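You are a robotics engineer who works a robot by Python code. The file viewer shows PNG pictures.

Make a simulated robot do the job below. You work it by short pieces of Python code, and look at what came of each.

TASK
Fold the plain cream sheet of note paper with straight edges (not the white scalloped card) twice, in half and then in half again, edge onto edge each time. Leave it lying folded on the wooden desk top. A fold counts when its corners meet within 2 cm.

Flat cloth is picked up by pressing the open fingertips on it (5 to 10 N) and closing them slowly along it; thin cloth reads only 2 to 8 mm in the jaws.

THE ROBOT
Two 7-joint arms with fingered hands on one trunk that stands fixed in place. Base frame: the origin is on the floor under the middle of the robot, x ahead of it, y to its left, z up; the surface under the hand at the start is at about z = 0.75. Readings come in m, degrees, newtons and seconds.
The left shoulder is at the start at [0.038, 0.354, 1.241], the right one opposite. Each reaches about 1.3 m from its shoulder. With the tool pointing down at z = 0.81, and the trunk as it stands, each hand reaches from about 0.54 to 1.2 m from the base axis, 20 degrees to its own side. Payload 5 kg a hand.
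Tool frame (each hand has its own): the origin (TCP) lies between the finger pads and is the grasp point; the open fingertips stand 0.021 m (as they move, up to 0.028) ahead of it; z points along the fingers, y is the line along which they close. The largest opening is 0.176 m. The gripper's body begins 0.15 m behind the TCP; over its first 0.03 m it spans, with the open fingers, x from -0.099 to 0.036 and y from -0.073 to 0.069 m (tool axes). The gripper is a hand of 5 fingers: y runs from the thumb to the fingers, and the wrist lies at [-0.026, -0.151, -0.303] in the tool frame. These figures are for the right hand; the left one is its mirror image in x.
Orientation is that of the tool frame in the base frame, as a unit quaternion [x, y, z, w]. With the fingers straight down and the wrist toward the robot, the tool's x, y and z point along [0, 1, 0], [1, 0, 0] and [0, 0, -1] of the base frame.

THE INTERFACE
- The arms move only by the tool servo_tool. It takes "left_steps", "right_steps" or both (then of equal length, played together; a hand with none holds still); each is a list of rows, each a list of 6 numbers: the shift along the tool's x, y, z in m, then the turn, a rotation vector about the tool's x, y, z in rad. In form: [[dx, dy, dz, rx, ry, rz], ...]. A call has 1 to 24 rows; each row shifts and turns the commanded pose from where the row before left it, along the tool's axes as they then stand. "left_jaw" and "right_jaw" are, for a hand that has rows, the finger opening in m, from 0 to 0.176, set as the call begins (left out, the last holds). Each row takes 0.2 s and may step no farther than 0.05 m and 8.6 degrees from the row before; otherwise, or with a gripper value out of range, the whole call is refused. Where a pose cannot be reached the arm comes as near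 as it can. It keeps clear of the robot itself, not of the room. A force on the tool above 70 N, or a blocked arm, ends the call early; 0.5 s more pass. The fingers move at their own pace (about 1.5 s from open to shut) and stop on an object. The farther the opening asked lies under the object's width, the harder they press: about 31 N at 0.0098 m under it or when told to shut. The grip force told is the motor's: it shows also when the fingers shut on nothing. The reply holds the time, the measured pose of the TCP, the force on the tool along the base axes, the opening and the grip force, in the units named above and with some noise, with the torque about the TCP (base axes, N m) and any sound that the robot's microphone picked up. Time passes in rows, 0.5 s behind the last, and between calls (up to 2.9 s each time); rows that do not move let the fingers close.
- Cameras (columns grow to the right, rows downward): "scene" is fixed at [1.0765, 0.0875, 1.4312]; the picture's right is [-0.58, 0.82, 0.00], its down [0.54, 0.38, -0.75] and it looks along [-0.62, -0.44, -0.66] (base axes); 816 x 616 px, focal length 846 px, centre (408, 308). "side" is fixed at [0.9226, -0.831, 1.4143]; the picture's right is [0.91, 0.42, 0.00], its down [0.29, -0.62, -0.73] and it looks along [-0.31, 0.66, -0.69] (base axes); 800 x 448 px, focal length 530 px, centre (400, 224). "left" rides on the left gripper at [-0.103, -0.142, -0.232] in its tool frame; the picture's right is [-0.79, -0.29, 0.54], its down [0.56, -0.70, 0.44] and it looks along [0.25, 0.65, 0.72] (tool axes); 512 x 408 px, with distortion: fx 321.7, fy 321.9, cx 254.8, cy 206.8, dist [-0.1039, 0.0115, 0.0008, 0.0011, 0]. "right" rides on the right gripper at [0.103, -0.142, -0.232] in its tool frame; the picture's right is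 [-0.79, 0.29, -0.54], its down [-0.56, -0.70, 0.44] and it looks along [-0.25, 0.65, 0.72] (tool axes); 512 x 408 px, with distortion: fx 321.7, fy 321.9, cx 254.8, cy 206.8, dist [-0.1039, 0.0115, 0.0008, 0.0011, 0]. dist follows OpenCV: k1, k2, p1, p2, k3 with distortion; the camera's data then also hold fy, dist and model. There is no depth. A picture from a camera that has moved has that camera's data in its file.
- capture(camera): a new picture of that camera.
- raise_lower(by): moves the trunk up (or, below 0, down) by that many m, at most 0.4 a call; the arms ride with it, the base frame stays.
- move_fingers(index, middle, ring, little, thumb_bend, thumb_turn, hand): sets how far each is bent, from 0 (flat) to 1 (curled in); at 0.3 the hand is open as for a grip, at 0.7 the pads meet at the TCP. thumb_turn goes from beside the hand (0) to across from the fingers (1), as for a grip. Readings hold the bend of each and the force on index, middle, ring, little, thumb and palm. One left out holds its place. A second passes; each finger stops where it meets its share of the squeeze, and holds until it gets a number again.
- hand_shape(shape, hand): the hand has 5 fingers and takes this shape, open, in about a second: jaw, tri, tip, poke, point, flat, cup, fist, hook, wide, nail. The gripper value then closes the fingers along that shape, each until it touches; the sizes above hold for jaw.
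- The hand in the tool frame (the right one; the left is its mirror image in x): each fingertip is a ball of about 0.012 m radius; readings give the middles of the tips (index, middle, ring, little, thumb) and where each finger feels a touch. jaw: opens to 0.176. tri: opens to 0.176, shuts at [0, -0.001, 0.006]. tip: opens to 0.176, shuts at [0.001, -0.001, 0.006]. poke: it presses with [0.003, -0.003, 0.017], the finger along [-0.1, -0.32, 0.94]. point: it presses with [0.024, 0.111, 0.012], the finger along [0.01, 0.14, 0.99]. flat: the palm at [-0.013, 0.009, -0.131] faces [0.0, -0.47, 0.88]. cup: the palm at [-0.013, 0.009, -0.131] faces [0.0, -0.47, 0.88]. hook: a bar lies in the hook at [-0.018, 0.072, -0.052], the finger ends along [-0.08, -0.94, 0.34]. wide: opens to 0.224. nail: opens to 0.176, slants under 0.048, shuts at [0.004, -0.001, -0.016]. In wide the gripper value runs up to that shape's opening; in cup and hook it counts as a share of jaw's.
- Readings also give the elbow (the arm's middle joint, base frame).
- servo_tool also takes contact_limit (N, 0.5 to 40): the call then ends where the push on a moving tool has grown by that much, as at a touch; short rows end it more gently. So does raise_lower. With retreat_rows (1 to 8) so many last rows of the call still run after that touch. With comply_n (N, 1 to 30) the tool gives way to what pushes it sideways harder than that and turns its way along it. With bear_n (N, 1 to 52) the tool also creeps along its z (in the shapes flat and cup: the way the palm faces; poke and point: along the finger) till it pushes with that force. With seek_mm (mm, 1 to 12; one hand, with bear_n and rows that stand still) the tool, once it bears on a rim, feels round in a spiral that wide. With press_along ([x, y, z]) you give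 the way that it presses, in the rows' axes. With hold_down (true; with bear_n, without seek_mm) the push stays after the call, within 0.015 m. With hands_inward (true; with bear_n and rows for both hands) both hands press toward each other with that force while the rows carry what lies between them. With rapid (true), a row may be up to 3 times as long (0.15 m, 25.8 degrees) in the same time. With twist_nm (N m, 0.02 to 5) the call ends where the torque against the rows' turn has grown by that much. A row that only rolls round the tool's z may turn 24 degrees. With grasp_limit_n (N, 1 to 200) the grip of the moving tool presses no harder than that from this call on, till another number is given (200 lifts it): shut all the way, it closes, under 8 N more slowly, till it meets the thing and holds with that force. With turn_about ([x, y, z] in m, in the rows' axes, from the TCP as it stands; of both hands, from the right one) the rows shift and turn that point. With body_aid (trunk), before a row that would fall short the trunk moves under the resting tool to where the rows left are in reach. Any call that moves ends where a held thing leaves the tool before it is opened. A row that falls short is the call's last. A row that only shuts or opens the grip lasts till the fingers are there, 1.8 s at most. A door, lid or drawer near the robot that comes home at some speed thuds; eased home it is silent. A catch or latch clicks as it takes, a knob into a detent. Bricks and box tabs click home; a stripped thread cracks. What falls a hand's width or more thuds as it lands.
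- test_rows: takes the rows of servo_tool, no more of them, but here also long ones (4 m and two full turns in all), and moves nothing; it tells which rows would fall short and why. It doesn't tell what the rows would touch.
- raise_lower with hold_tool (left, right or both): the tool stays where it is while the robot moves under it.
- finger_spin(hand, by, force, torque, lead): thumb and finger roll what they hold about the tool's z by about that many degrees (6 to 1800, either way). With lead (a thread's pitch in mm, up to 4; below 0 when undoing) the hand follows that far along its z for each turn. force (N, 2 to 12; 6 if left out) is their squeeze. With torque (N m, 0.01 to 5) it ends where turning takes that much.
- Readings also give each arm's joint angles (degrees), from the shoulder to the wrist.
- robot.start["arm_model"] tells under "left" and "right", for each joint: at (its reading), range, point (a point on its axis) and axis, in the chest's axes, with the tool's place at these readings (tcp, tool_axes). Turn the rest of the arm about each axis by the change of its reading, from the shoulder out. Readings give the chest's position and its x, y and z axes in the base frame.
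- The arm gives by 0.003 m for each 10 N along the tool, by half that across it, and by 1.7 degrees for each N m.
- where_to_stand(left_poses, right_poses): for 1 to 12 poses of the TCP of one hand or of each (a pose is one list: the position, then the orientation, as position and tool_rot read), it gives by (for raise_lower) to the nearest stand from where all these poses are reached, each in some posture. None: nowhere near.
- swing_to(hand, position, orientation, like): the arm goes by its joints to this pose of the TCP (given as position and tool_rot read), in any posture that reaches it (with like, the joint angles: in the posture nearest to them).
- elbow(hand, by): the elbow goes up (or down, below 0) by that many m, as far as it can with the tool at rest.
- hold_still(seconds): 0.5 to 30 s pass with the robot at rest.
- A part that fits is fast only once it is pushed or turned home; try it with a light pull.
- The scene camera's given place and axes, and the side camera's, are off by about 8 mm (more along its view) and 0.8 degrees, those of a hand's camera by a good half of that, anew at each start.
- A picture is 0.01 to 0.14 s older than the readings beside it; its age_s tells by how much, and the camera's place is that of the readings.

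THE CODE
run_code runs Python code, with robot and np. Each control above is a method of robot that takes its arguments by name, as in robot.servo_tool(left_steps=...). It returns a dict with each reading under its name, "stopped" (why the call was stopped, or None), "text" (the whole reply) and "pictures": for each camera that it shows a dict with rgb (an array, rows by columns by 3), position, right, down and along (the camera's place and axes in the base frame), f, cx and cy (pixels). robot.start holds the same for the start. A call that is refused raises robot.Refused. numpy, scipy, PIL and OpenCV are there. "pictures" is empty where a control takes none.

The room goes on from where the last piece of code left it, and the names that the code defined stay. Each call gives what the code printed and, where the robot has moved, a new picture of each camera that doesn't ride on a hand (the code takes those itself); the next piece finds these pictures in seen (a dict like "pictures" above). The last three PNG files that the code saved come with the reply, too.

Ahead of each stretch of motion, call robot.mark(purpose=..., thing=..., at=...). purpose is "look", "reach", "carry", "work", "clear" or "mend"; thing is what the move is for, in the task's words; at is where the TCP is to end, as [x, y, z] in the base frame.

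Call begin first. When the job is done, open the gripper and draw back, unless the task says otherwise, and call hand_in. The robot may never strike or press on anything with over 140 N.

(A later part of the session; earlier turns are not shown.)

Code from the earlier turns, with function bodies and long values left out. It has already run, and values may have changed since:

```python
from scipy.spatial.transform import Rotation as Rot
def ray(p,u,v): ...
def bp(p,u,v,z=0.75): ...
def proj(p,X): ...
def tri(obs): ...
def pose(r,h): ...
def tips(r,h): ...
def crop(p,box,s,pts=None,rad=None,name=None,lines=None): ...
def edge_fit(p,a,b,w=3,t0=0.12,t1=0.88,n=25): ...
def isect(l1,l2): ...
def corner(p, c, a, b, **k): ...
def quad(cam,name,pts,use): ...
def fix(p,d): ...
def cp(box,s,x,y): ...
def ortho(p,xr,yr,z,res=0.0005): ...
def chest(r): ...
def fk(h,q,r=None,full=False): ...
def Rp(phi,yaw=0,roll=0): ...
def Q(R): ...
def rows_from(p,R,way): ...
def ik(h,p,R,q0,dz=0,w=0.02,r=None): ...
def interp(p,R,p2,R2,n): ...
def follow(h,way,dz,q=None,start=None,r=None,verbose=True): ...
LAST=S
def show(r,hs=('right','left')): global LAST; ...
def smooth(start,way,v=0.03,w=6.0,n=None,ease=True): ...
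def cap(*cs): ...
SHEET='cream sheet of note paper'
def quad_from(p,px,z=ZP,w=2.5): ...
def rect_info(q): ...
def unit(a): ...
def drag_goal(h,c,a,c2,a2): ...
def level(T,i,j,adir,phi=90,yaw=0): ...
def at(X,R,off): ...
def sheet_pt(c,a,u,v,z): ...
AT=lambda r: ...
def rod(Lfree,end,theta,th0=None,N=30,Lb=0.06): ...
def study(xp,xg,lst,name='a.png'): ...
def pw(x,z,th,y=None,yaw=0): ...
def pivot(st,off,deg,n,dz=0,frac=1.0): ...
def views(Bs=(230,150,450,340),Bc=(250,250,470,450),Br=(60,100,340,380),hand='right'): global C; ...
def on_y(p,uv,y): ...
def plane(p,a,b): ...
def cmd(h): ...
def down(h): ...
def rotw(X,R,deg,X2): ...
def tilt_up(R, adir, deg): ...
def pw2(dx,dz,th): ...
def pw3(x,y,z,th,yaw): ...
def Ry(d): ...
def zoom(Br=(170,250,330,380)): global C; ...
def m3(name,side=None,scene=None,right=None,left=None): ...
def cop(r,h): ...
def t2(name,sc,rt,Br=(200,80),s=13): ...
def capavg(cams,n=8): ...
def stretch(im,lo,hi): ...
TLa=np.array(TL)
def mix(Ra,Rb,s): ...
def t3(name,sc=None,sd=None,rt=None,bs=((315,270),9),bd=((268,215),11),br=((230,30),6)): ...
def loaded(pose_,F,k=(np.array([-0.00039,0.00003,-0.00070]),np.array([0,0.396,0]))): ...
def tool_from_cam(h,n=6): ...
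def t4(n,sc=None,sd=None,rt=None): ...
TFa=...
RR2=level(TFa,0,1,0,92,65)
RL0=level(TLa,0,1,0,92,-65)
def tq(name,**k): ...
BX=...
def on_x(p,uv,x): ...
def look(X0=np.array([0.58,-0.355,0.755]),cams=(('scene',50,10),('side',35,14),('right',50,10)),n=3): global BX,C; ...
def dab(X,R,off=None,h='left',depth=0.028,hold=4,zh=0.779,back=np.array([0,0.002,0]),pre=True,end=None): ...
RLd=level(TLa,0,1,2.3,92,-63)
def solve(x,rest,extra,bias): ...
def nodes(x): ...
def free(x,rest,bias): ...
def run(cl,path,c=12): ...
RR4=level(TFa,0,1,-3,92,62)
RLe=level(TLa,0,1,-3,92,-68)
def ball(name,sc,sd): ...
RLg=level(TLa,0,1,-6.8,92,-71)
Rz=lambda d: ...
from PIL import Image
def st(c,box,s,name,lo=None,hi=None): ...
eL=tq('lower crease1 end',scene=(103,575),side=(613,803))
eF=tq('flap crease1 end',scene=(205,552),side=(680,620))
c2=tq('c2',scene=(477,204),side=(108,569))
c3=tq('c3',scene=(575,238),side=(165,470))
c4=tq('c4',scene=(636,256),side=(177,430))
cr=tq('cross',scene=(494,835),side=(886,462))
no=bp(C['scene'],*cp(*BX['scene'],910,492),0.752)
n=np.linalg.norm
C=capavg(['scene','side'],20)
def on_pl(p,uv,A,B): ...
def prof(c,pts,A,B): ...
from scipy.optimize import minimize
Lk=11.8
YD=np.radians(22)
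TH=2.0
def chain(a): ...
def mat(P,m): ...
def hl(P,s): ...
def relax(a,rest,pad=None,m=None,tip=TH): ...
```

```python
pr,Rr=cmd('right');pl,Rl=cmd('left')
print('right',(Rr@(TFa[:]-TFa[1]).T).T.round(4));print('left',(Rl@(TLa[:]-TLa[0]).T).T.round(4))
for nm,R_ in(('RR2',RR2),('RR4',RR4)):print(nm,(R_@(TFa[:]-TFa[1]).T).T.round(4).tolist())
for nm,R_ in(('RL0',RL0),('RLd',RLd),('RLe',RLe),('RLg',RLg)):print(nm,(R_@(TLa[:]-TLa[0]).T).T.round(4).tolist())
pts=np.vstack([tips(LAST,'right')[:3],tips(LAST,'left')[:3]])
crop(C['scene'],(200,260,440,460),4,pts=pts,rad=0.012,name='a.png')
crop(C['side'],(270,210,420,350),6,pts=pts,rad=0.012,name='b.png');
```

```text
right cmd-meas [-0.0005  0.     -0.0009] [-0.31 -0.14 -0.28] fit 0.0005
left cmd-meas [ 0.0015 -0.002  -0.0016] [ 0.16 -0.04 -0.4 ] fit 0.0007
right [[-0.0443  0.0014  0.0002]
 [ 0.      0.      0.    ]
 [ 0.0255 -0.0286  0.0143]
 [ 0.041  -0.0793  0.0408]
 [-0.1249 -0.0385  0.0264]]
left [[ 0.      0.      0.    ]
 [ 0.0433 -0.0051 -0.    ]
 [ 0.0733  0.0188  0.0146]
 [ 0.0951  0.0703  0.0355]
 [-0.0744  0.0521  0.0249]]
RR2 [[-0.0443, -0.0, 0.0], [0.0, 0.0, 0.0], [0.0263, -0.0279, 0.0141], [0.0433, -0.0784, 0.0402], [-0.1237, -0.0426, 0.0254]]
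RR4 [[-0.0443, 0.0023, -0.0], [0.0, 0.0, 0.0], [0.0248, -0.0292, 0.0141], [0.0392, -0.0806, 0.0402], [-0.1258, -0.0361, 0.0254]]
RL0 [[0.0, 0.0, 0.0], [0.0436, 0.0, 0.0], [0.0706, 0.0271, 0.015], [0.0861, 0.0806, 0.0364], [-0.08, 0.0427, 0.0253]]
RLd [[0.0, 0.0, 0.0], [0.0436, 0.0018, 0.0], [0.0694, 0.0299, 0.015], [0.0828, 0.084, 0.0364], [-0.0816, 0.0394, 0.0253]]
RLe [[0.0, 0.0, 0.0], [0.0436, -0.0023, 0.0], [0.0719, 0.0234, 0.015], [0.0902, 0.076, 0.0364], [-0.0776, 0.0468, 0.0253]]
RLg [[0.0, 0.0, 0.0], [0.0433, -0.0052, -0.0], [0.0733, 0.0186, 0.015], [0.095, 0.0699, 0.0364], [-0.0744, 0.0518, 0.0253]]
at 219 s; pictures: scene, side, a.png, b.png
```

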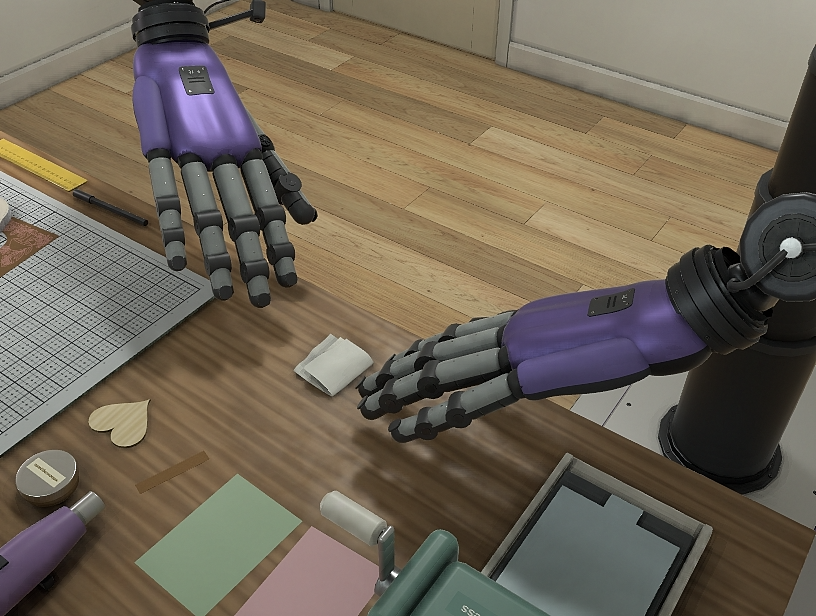

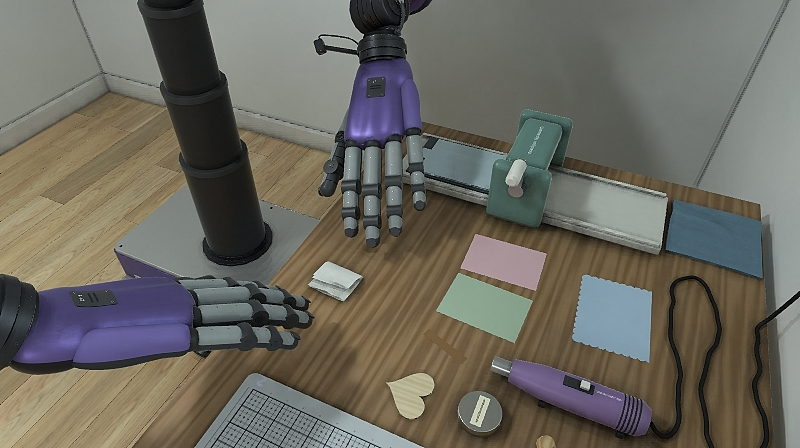

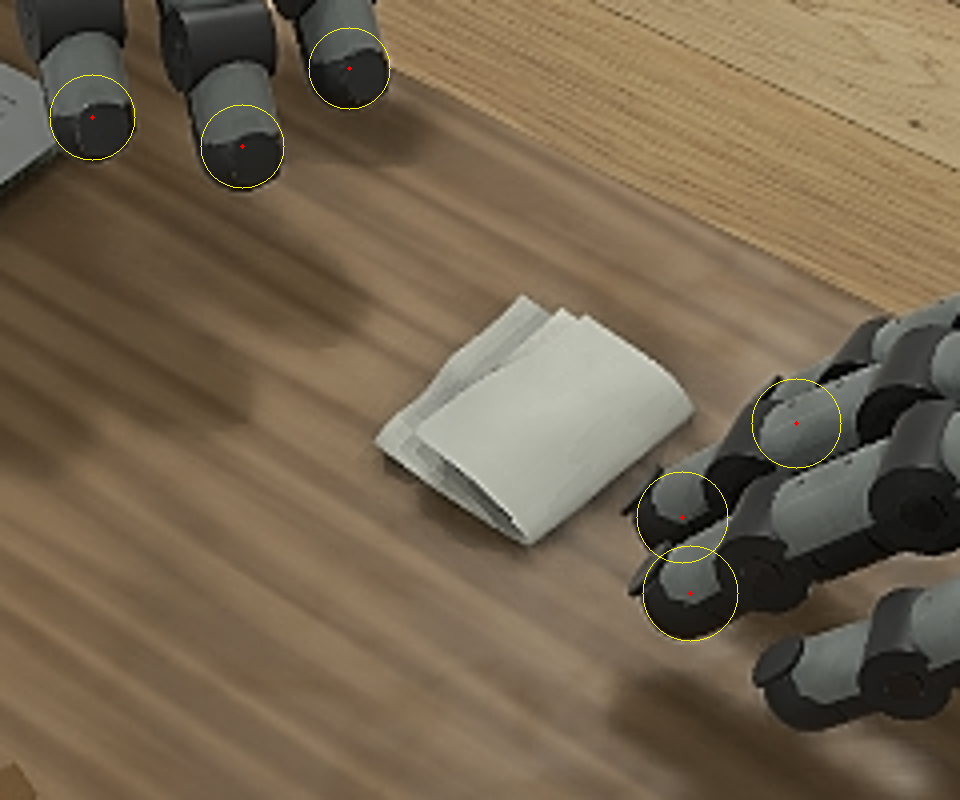

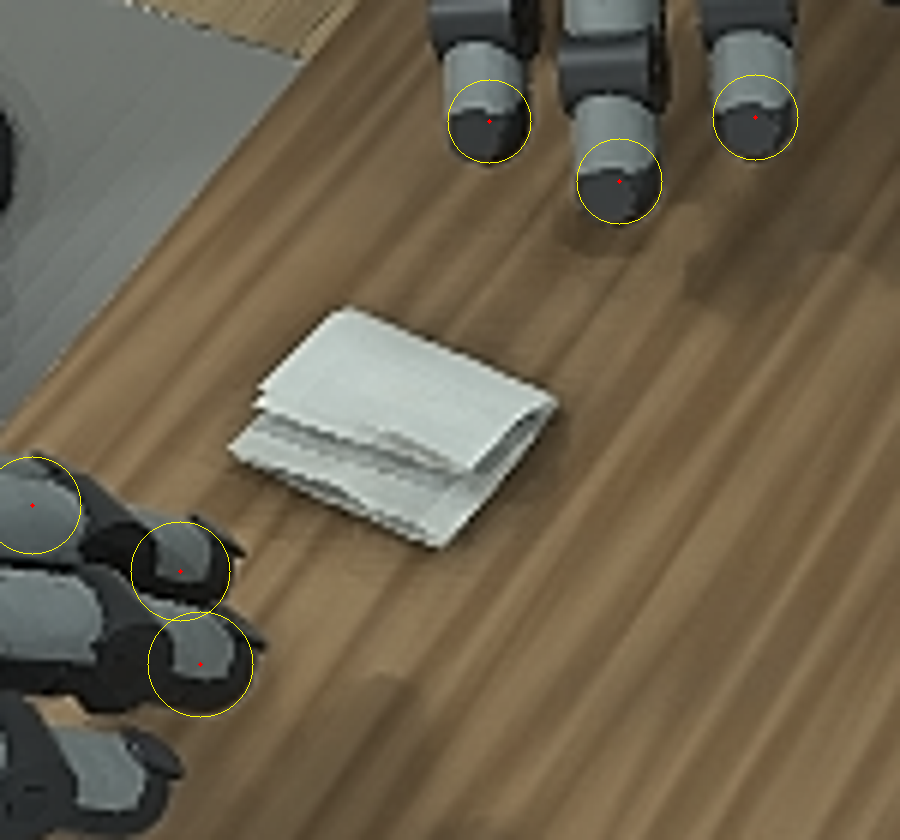

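```python
RR5=Rot.from_euler('y',5,degrees=True).as_matrix()@RR2
print((RR5@(TFa[:]-TFa[1]).T).T.round(4).tolist())
RLh=Rz(-1)@RLe if np.array(Rz(-1)).shape==(3,3) else None
print((RLh@(TLa[:]-TLa[0]).T).T.round(4).tolist())
XR=np.array([0.587,-0.3865]);XL=np.array([0.565,-0.3495])
aR=lambda z,d=0:at([XR[0],XR[1]+d,z],RR5,TFa[1])
aL=lambda z,d=0:at([XL[0]+0.065*d,XL[1]+d,z],RLh,TLa[0])
pr,Rr=cmd('right');pl,Rl=cmd('left')
wr=smooth((pr,Rr),[aR(0.797,-0.012),aR(0.781,-0.0005)],n=6)+[aR(z) for z in(0.774,0.768,0.763,0.758,0.754,0.752)]+[aR(0.752)]*9
wl=smooth((pl,Rl),[aL(0.794,0.02),aL(0.788)],n=10)+[aL(z) for z in(0.785,0.781,0.776,0.771,0.766,0.761,0.755,0.749,0.745,0.745,0.745)]
print(len(wr),len(wl))
rr=rows_from(pr,Rr,wr);rl=rows_from(pl,Rl,wl)
print(robot.test_rows(right_steps=rr,left_steps=rl)['text'][:600])
print(np.abs(np.array(rr))[:,:3].max(),np.abs(np.array(rl))[:,:3].max())
```

```text
[[-0.0442, -0.0, 0.0039], [0.0, 0.0, 0.0], [0.0274, -0.0279, 0.0118], [0.0467, -0.0784, 0.0363], [-0.1211, -0.0426, 0.0361]]
[[0.0, 0.0, 0.0], [0.0435, -0.003, 0.0], [0.0723, 0.0221, 0.015], [0.0915, 0.0744, 0.0364], [-0.0768, 0.0481, 0.0253]]
right cmd-meas [-0.0005  0.     -0.0009] [-0.31 -0.14 -0.28] fit 0.0005
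left cmd-meas [ 0.0015 -0.002  -0.0016] [ 0.16 -0.04 -0.4 ] fit 0.0007
21 21
every row is in reach
left fingertips at the last pose, as now bent (base frame): [[0.566, -0.35, 0.746], [0.609, -0.353, 0.745], [0.638, -0.327, 0.76], [0.656, -0.275, 0.781], [0.488, -0.301, 0.771]]
right fingertips at the last pose, as now bent (base frame): [[0.543, -0.386, 0.756], [0.586, -0.387, 0.752], [0.614, -0.415, 0.764], [0.633, -0.464, 0.788], [0.465, -0.43, 0.789]]
0.012423410161982906 0.007997563233043634
at 219 s; pictures: scene, side
```

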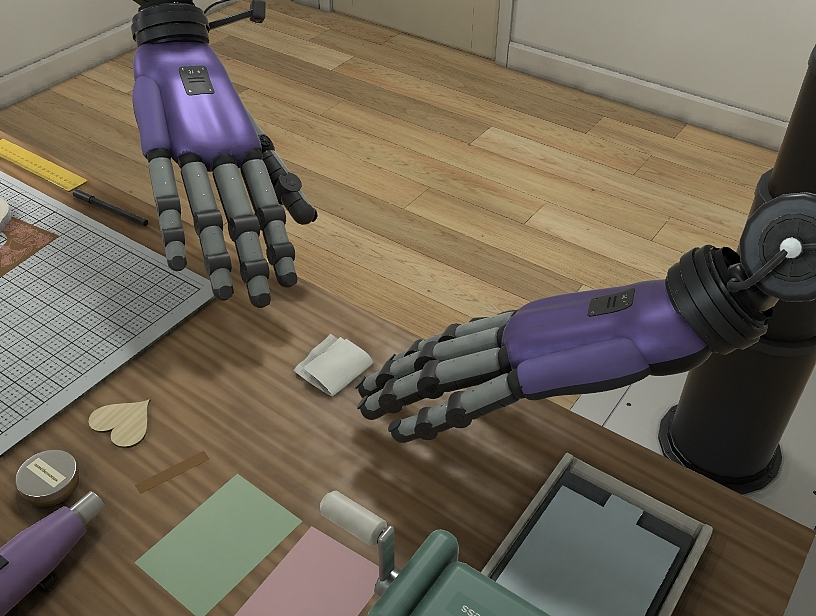

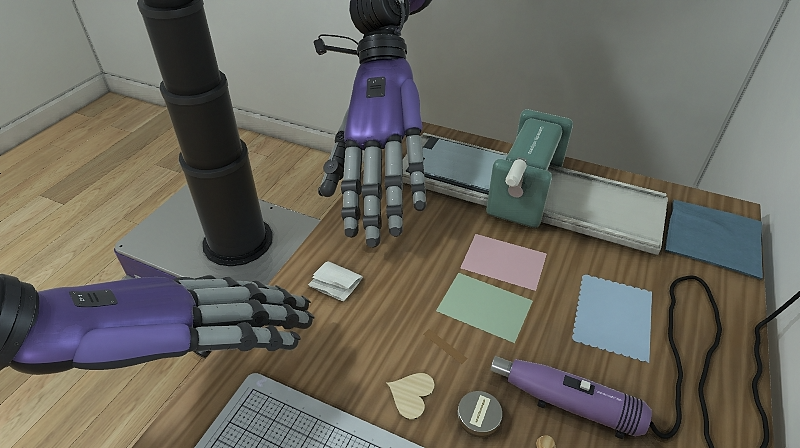

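```python
robot.mark(purpose='reach',thing=SHEET,at=[float(v) for v in aL(0.763)[0]])
r=robot.servo_tool(right_steps=rr,left_steps=rl);show(r)
look(np.array([0.59,-0.355,0.757]),cams=(('scene',50,10),('side',35,14)),n=6)
```

```text
t 223.5 stopped None
right [ 0.5023 -0.5485  0.7162] z [ 0.126  0.001 -0.992] y [0.388 0.92  0.05 ] F [0.1, 2.0, 5.1] w 0.0003 g 0.1 ff [0.0, 0.4, 0.0, 0.1, 0.0, 0.0]
   tips [[0.5435, -0.3849, 0.7647], [0.5869, -0.3847, 0.7628], [0.6148, -0.4147, 0.7732], [0.6335, -0.4647, 0.7963], [0.4657, -0.4305, 0.7955]] bend [0.0, 0.0, 0.0, 0.0, 0.7, 0.0] q [-1.5, 71.7, -34.6, 100.1, 105.8, -32.4, -78.3]
left [ 0.5387 -0.1864  0.7056] z [ 0.213 -0.03  -0.977] y [ 0.326 -0.94   0.1  ] F [2.6, -0.4, 9.4] w 0.168 g 0.1 ff [0.0, 0.1, 0.1, 0.1, 0.0, 0.1]
   tips [[0.5644, -0.3512, 0.7615], [0.6101, -0.3536, 0.7622], [0.638, -0.326, 0.7742], [0.6559, -0.2726, 0.7929], [0.4882, -0.3012, 0.782]] bend [0.0, 0.0, 0.0, 0.02, 0.7, 0.0] q [51.6, 11.2, -99.9, 92.5, 16.4, -42.4, 33.4]
["left joints allow a turn about the tool's z of: [30.0, -110.0]", "right joints allow a turn about the tool's z of: [20.0, -200.0]"]
{'scene': ((283, 313), 10), 'side': ((300, 244), 14)}
at 223 s; pictures: scene, side, a.png, b.png
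```

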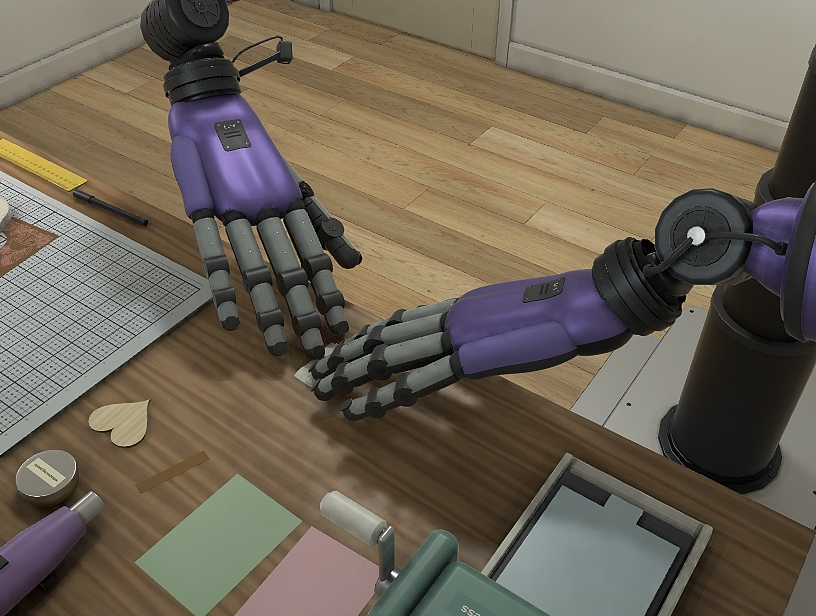

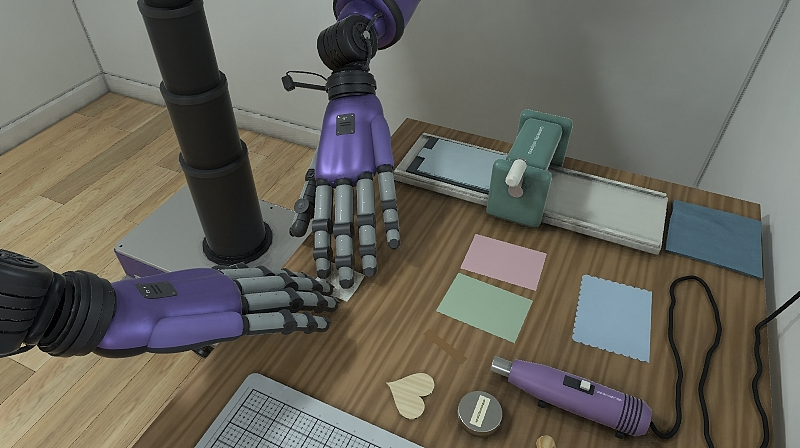

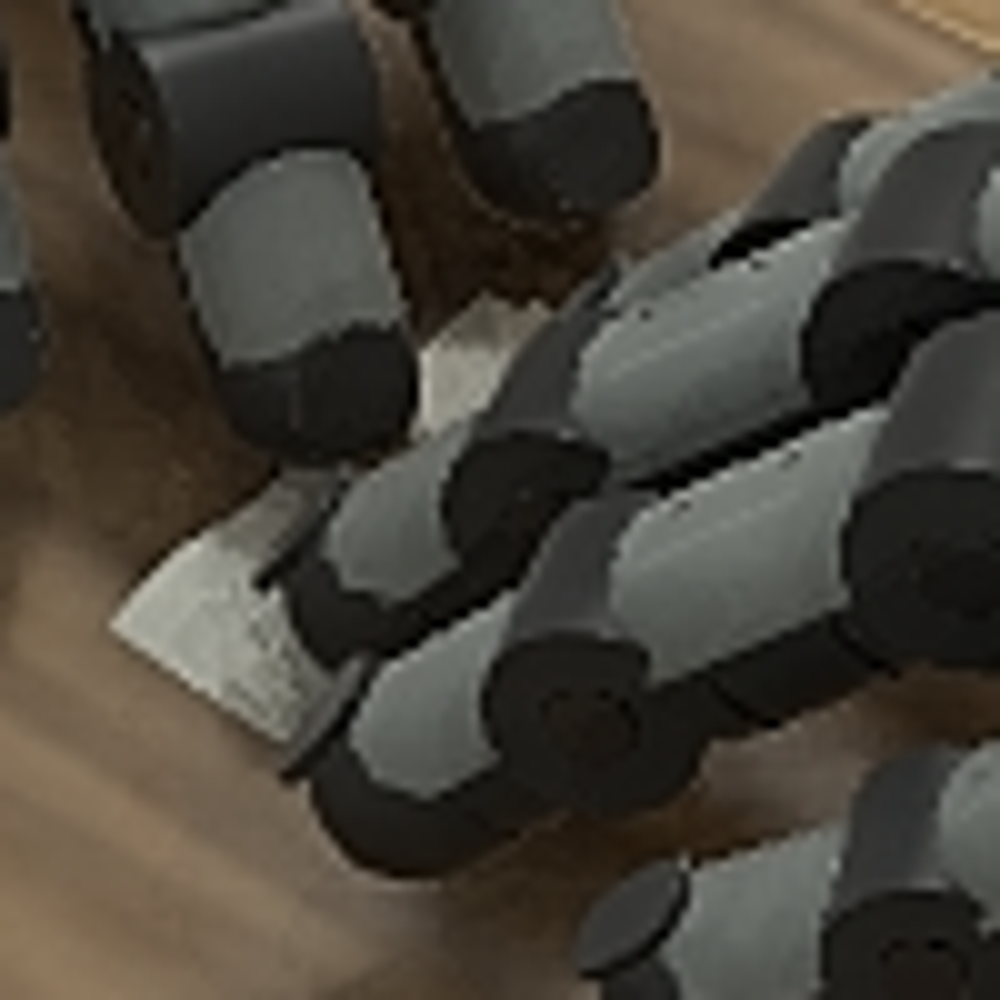

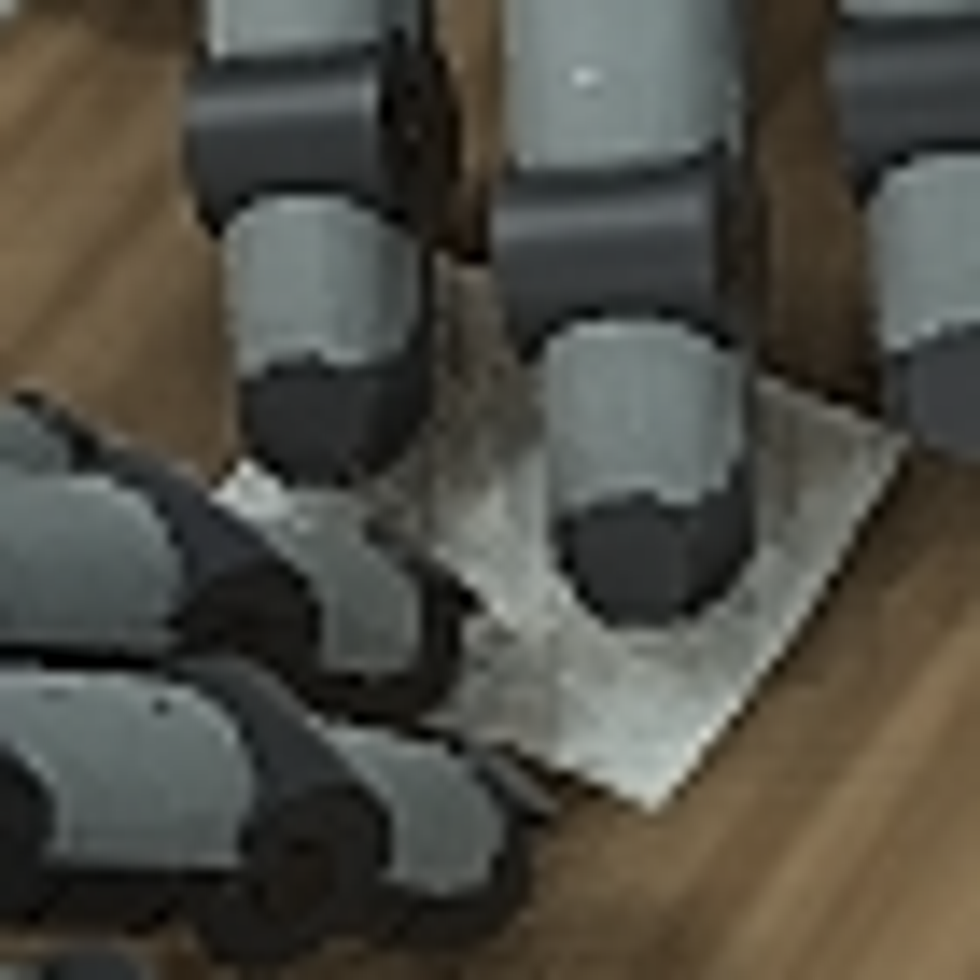

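```python
eL2=tq('lower crease1 end',scene=(106,629),side=(652,812))
print('cross',bp(C['side'],*cp(*BX['side'],908,435),0.751).round(4),on_x(C['side'],cp(*BX['side'],908,435),0.6265).round(4))
print('c2',bp(C['scene'],*cp(*BX['scene'],486,294),0.7515).round(4),'next',bp(C['scene'],*cp(*BX['scene'],538,297),0.752).round(4))
print('edge pts',[bp(C['scene'],*cp(*BX['scene'],*uv),0.751).round(4).tolist() for uv in((180,545),(270,485),(420,350))])
print('edge pts side',[bp(C['side'],*cp(*BX['side'],*uv),0.751).round(4).tolist() for uv in((430,718),(540,765))])
print('nose side',[bp(C['side'],*cp(*BX['side'],*uv),0.752).round(4).tolist() for uv in((440,255),(490,268),(765,375))])
print(cop(LAST,'left'),cop(LAST,'right'))
C=capavg(['scene','side'],15)
st('scene',(288,335,343,395),16,'a.png');st('side',(325,265,370,307),22,'b.png')
Cl=capavg(['right','left'],3)
Image.fromarray(np.hstack([Cl['left']['rgb'],Cl['right']['rgb']])).save('c.png')
```

```text
lower crease1 end [ 0.6256 -0.3836  0.7515] [0.0004 0.0004]
cross [ 0.6253 -0.3212  0.751 ] [ 0.6265 -0.3232  0.7536]
c2 [ 0.5597 -0.383   0.7515] next [ 0.557  -0.3775  0.752 ]
edge pts [[0.6109, -0.3857, 0.751], [0.5978, -0.3836, 0.751], [0.571, -0.3837, 0.751]]
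edge pts side [[0.5955, -0.3817, 0.751], [0.6102, -0.3824, 0.751]]
nose side [[0.5612, -0.3198, 0.752], [0.5677, -0.3192, 0.752], [0.606, -0.3206, 0.752]]
[ 0.576  -0.3618] [ 0.5893 -0.3776]
at 223 s; pictures: a.png, b.png, c.png
```

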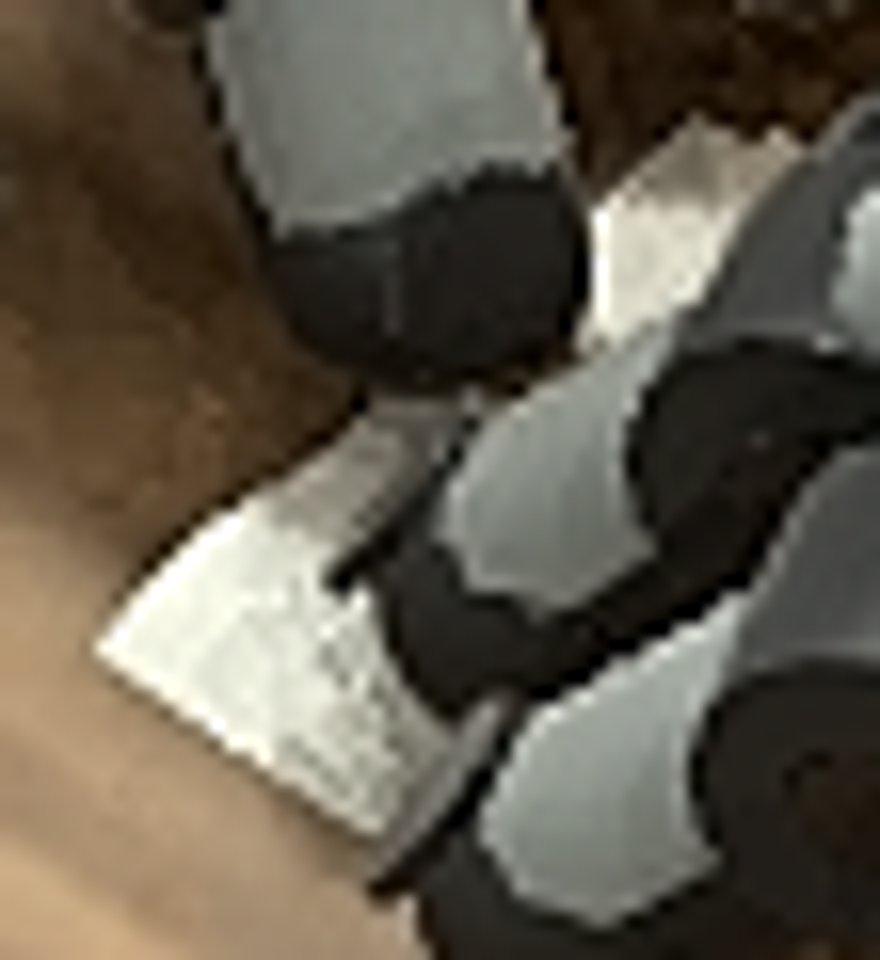

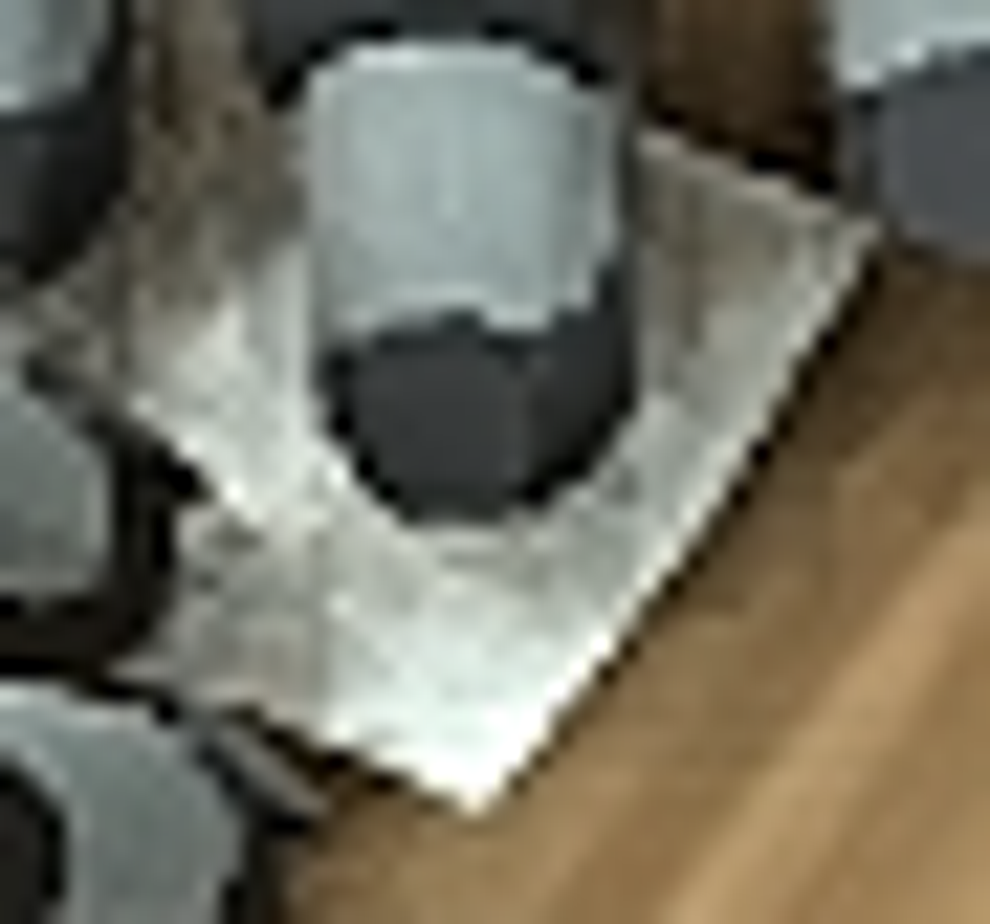

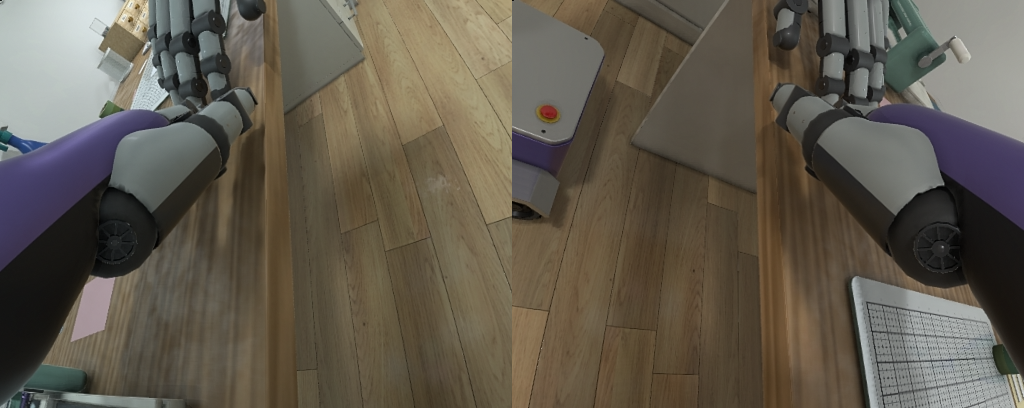

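```python
XL=np.array([0.565,-0.3495])
ds=[0.0005,0.0015,0.003,0.0045,0.006,0.0072,0.008,0.008]
wl=[at([XL[0]+0.001*d/0.008,XL[1]-d,0.7445],RLh,TLa[0]) for d in ds]
wr=[at([XR[0],XR[1]+0.0015*min(1,i/5),0.7495 if i>0 else 0.7505],RR5,TFa[1]) for i in range(len(ds))]
rl=rows_from(*aL(0.745),wl);rr=rows_from(*aR(0.752),wr)
robot.mark(purpose='work',thing=SHEET,at=[float(v) for v in at([0.566,-0.3575,0.762],RLh,TLa[0])[0]])
r=robot.servo_tool(right_steps=rr,left_steps=rl);show(r)
WL,WR=wl[-1],wr[-1]
look(np.array([0.59,-0.355,0.757]),cams=(('scene',50,10),('side',35,14)),n=8)
```

```text
t 225.6 stopped None
right [ 0.5055 -0.5475  0.7148] z [ 0.132  0.009 -0.991] y [0.393 0.918 0.061] F [-1.2, -1.5, 7.8] w 0.0003 g 0.1 ff [0.0, 0.4, 0.0, 0.0, 0.0, 0.1]
   tips [[0.5473, -0.3846, 0.7651], [0.5905, -0.3854, 0.7615], [0.6185, -0.4149, 0.7737], [0.6367, -0.4652, 0.7965], [0.4691, -0.4301, 0.795]] bend [0.0, 0.0, 0.0, 0.0, 0.7, 0.0] q [-2.2, 71.4, -33.9, 99.6, 107.6, -32.2, -80.3]
left [ 0.5395 -0.1916  0.7052] z [ 0.215 -0.041 -0.976] y [ 0.327 -0.938  0.112] F [-0.5, 6.2, 10.1] w 0.0001 g 0.0 ff [0.0, 0.0, 0.0, 0.0, 0.0, 0.0]
   tips [[0.5656, -0.3552, 0.762], [0.6104, -0.3576, 0.7632], [0.6388, -0.3302, 0.7757], [0.6566, -0.2766, 0.7938], [0.4889, -0.3056, 0.7829]] bend [0.0, 0.0, 0.0, 0.02, 0.7, 0.0] q [51.2, 10.9, -99.6, 91.9, 16.0, -41.6, 33.4]
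["left joints allow a turn about the tool's z of: [30.0, -110.0]", "right joints allow a turn about the tool's z of: [20.0, -200.0]"]
{'scene': ((283, 313), 10), 'side': ((300, 244), 14)}
at 226 s; pictures: scene, side, a.png, b.png
```

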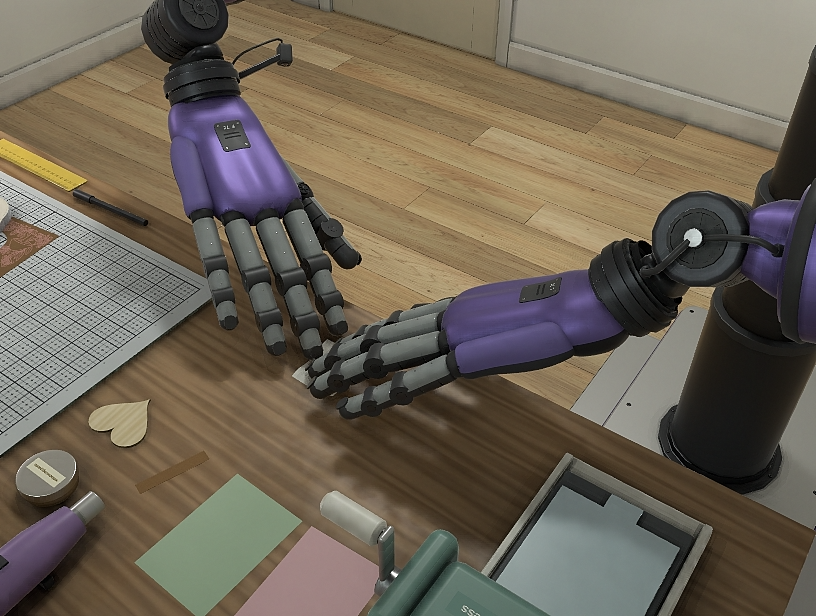

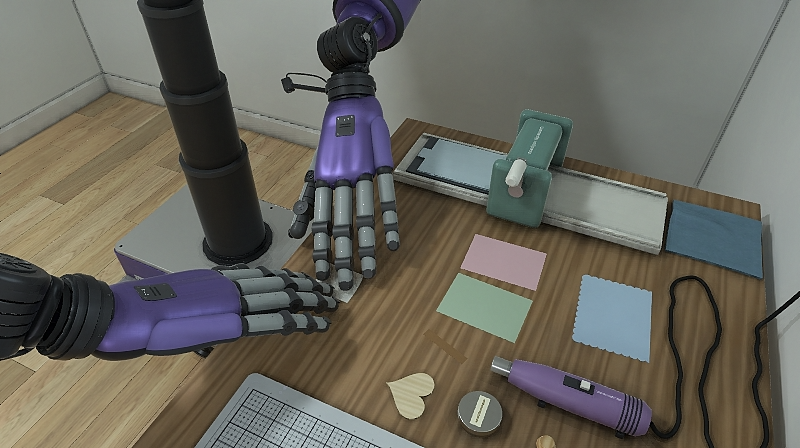

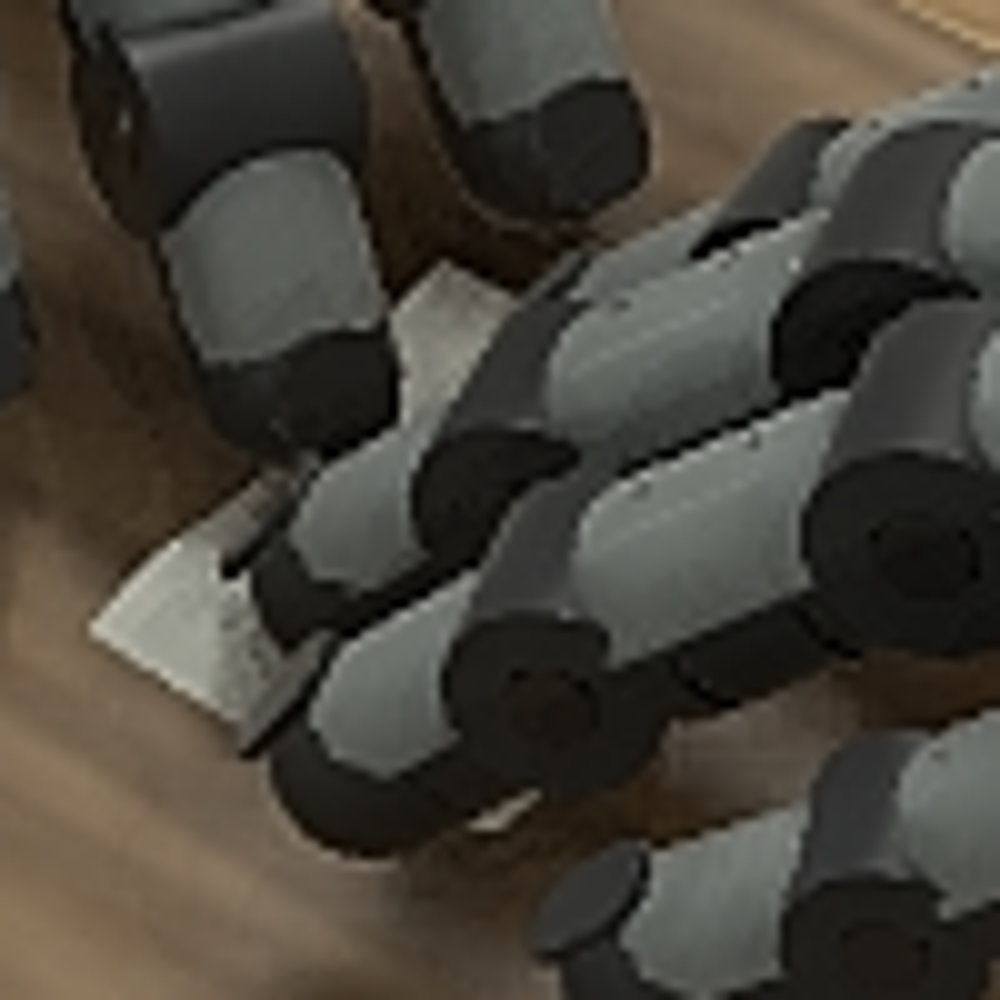

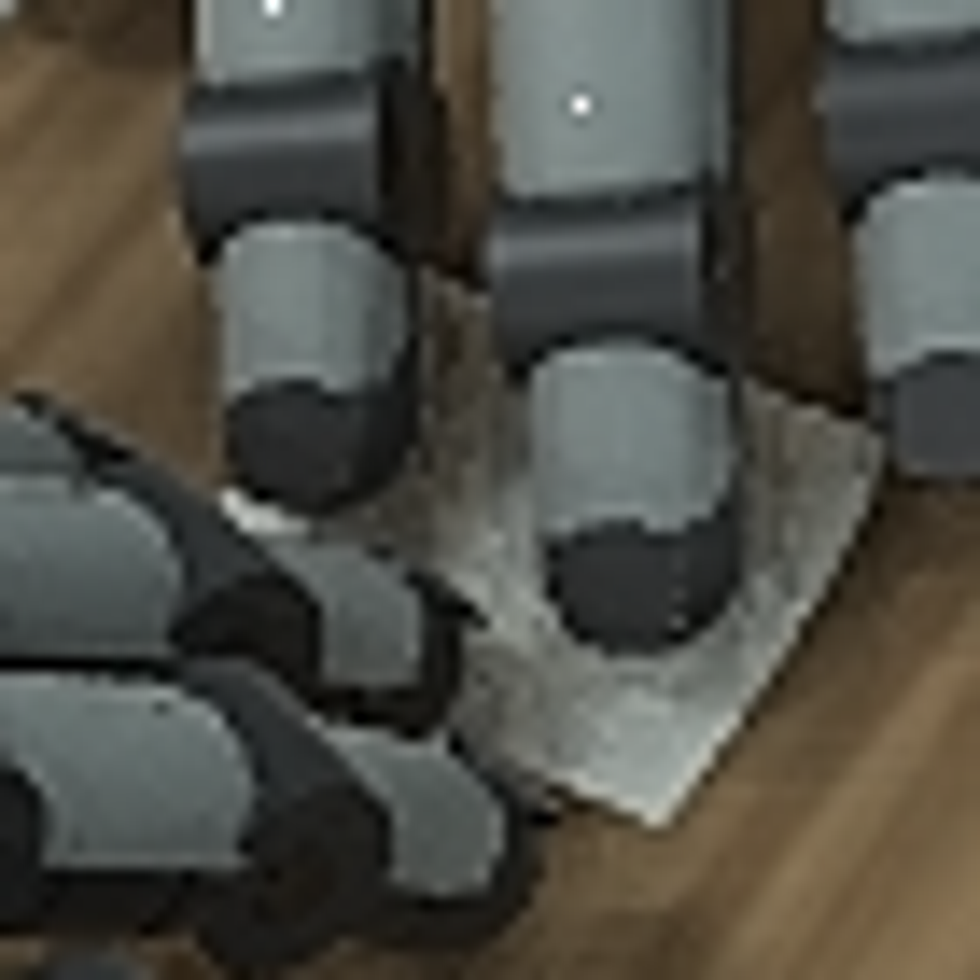

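```python
eL3=tq('lower crease1 end',scene=(87,630),side=(659,829))
cr3=tq('cross',scene=(487,835),side=(888,437))
print('c2',bp(C['scene'],*cp(*BX['scene'],446,259),0.752).round(4))
print(cr3-eL3)
C=capavg(['scene','side'],15)
st('scene',(288,335,343,400),15,'a.png');st('side',(325,265,370,307),22,'b.png')
```

```text
lower crease1 end [ 0.6272 -0.3852  0.7514] [0.0001 0.0001]
cross [ 0.6269 -0.3269  0.7561] [0.0012 0.0012]
c2 [ 0.5583 -0.3902  0.752 ]
[-0.0003  0.0583  0.0046]
at 226 s; pictures: a.png, b.png
```

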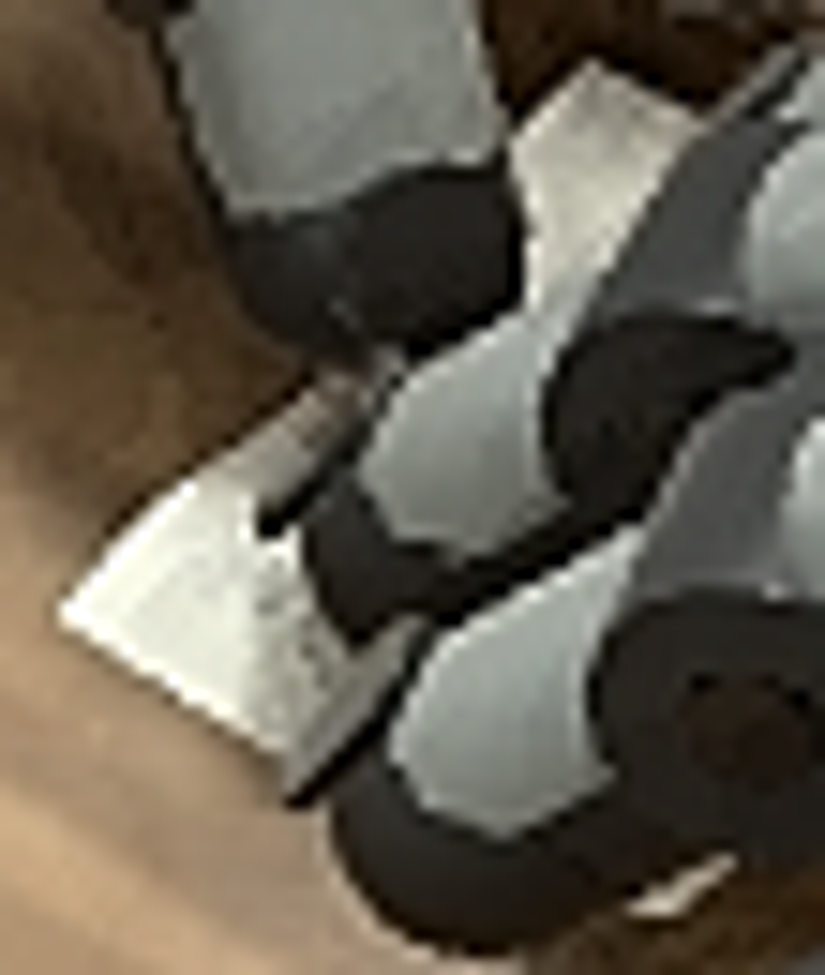

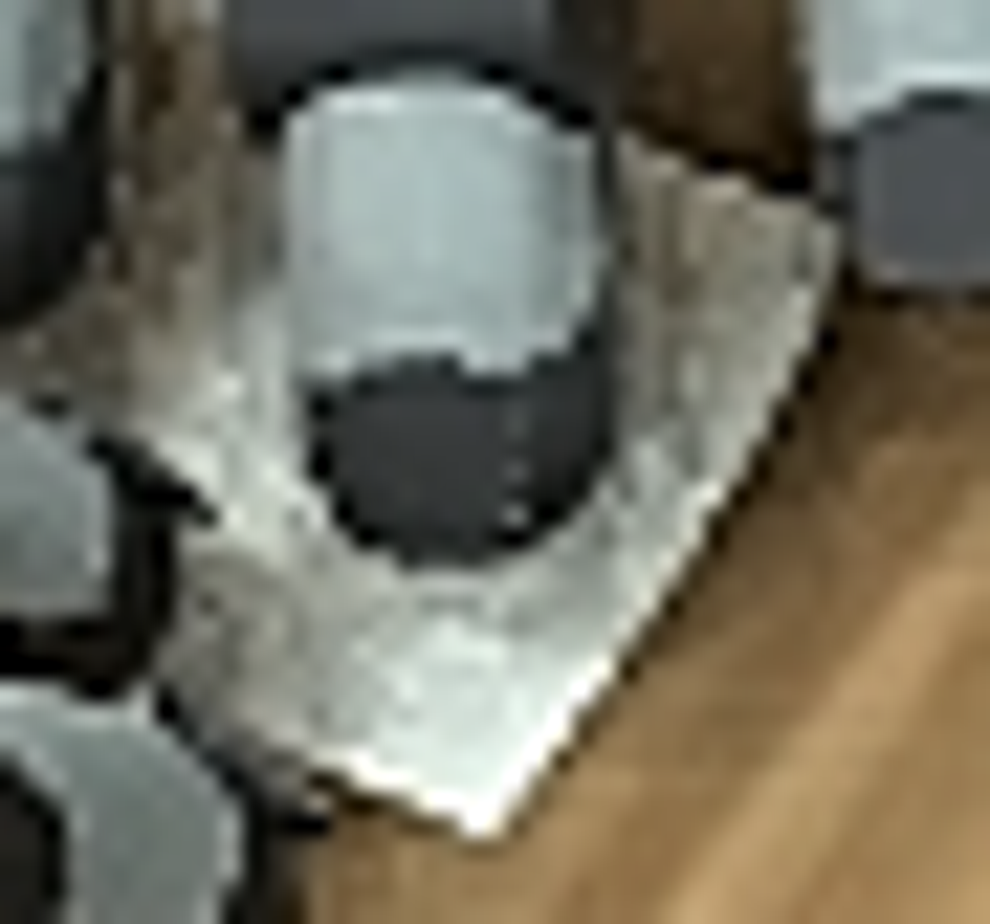

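```python
ds=[0.0005,0.0015,0.003,0.0042,0.005,0.005]
wl=[(WL[0]+np.array([0.0002,-1,0])*[d/0.005,d,0],RLh) for d in ds]
wr=[(WR[0]+np.array([0,0.001,-0.001])*d/0.005,RR5) for d in ds]
rl=rows_from(*WL,wl);rr=rows_from(*WR,wr)
robot.mark(purpose='work',thing=SHEET,at=[float(v) for v in at([0.566,-0.360,0.762],RLh,TLa[0])[0]])
r=robot.servo_tool(right_steps=rr,left_steps=rl);show(r)
WL,WR=wl[-1],wr[-1]
look(np.array([0.59,-0.355,0.757]),cams=(('scene',50,10),('side',35,14)),n=8)
```

```text
t 227.3 stopped None
right [ 0.5037 -0.5476  0.7135] z [ 0.137  0.012 -0.99 ] y [0.396 0.916 0.066] F [-2.8, -5.5, 8.0] w 0.0003 g 0.3 ff [0.0, 0.5, 0.1, 0.1, 0.0, 0.1]
   tips [[0.546, -0.385, 0.7646], [0.5902, -0.3859, 0.7621], [0.6169, -0.4157, 0.7734], [0.6349, -0.4661, 0.7961], [0.4674, -0.4303, 0.7939]] bend [0.0, 0.0, 0.0, 0.0, 0.7, 0.0] q [-2.6, 71.3, -33.7, 99.4, 108.1, -31.8, -80.8]
left [ 0.5421 -0.1966  0.7059] z [ 0.217 -0.039 -0.975] y [ 0.325 -0.939  0.11 ] F [0.7, 5.4, 11.5] w 0.1677 g 0.0 ff [0.0, 0.1, 0.0, 0.0, 0.0, 0.1]
   tips [[0.569, -0.3604, 0.7628], [0.6127, -0.3628, 0.7636], [0.641, -0.3356, 0.7762], [0.6589, -0.282, 0.7945], [0.4912, -0.3107, 0.7832]] bend [0.0, 0.0, 0.0, 0.02, 0.7, 0.0] q [51.2, 10.3, -99.5, 91.3, 16.2, -41.8, 33.3]
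["left joints allow a turn about the tool's z of: [30.0, -100.0]", "right joints allow a turn about the tool's z of: [20.0, -200.0]"]
{'scene': ((283, 313), 10), 'side': ((300, 244), 14)}
at 227 s; pictures: scene, side, a.png, b.png
```

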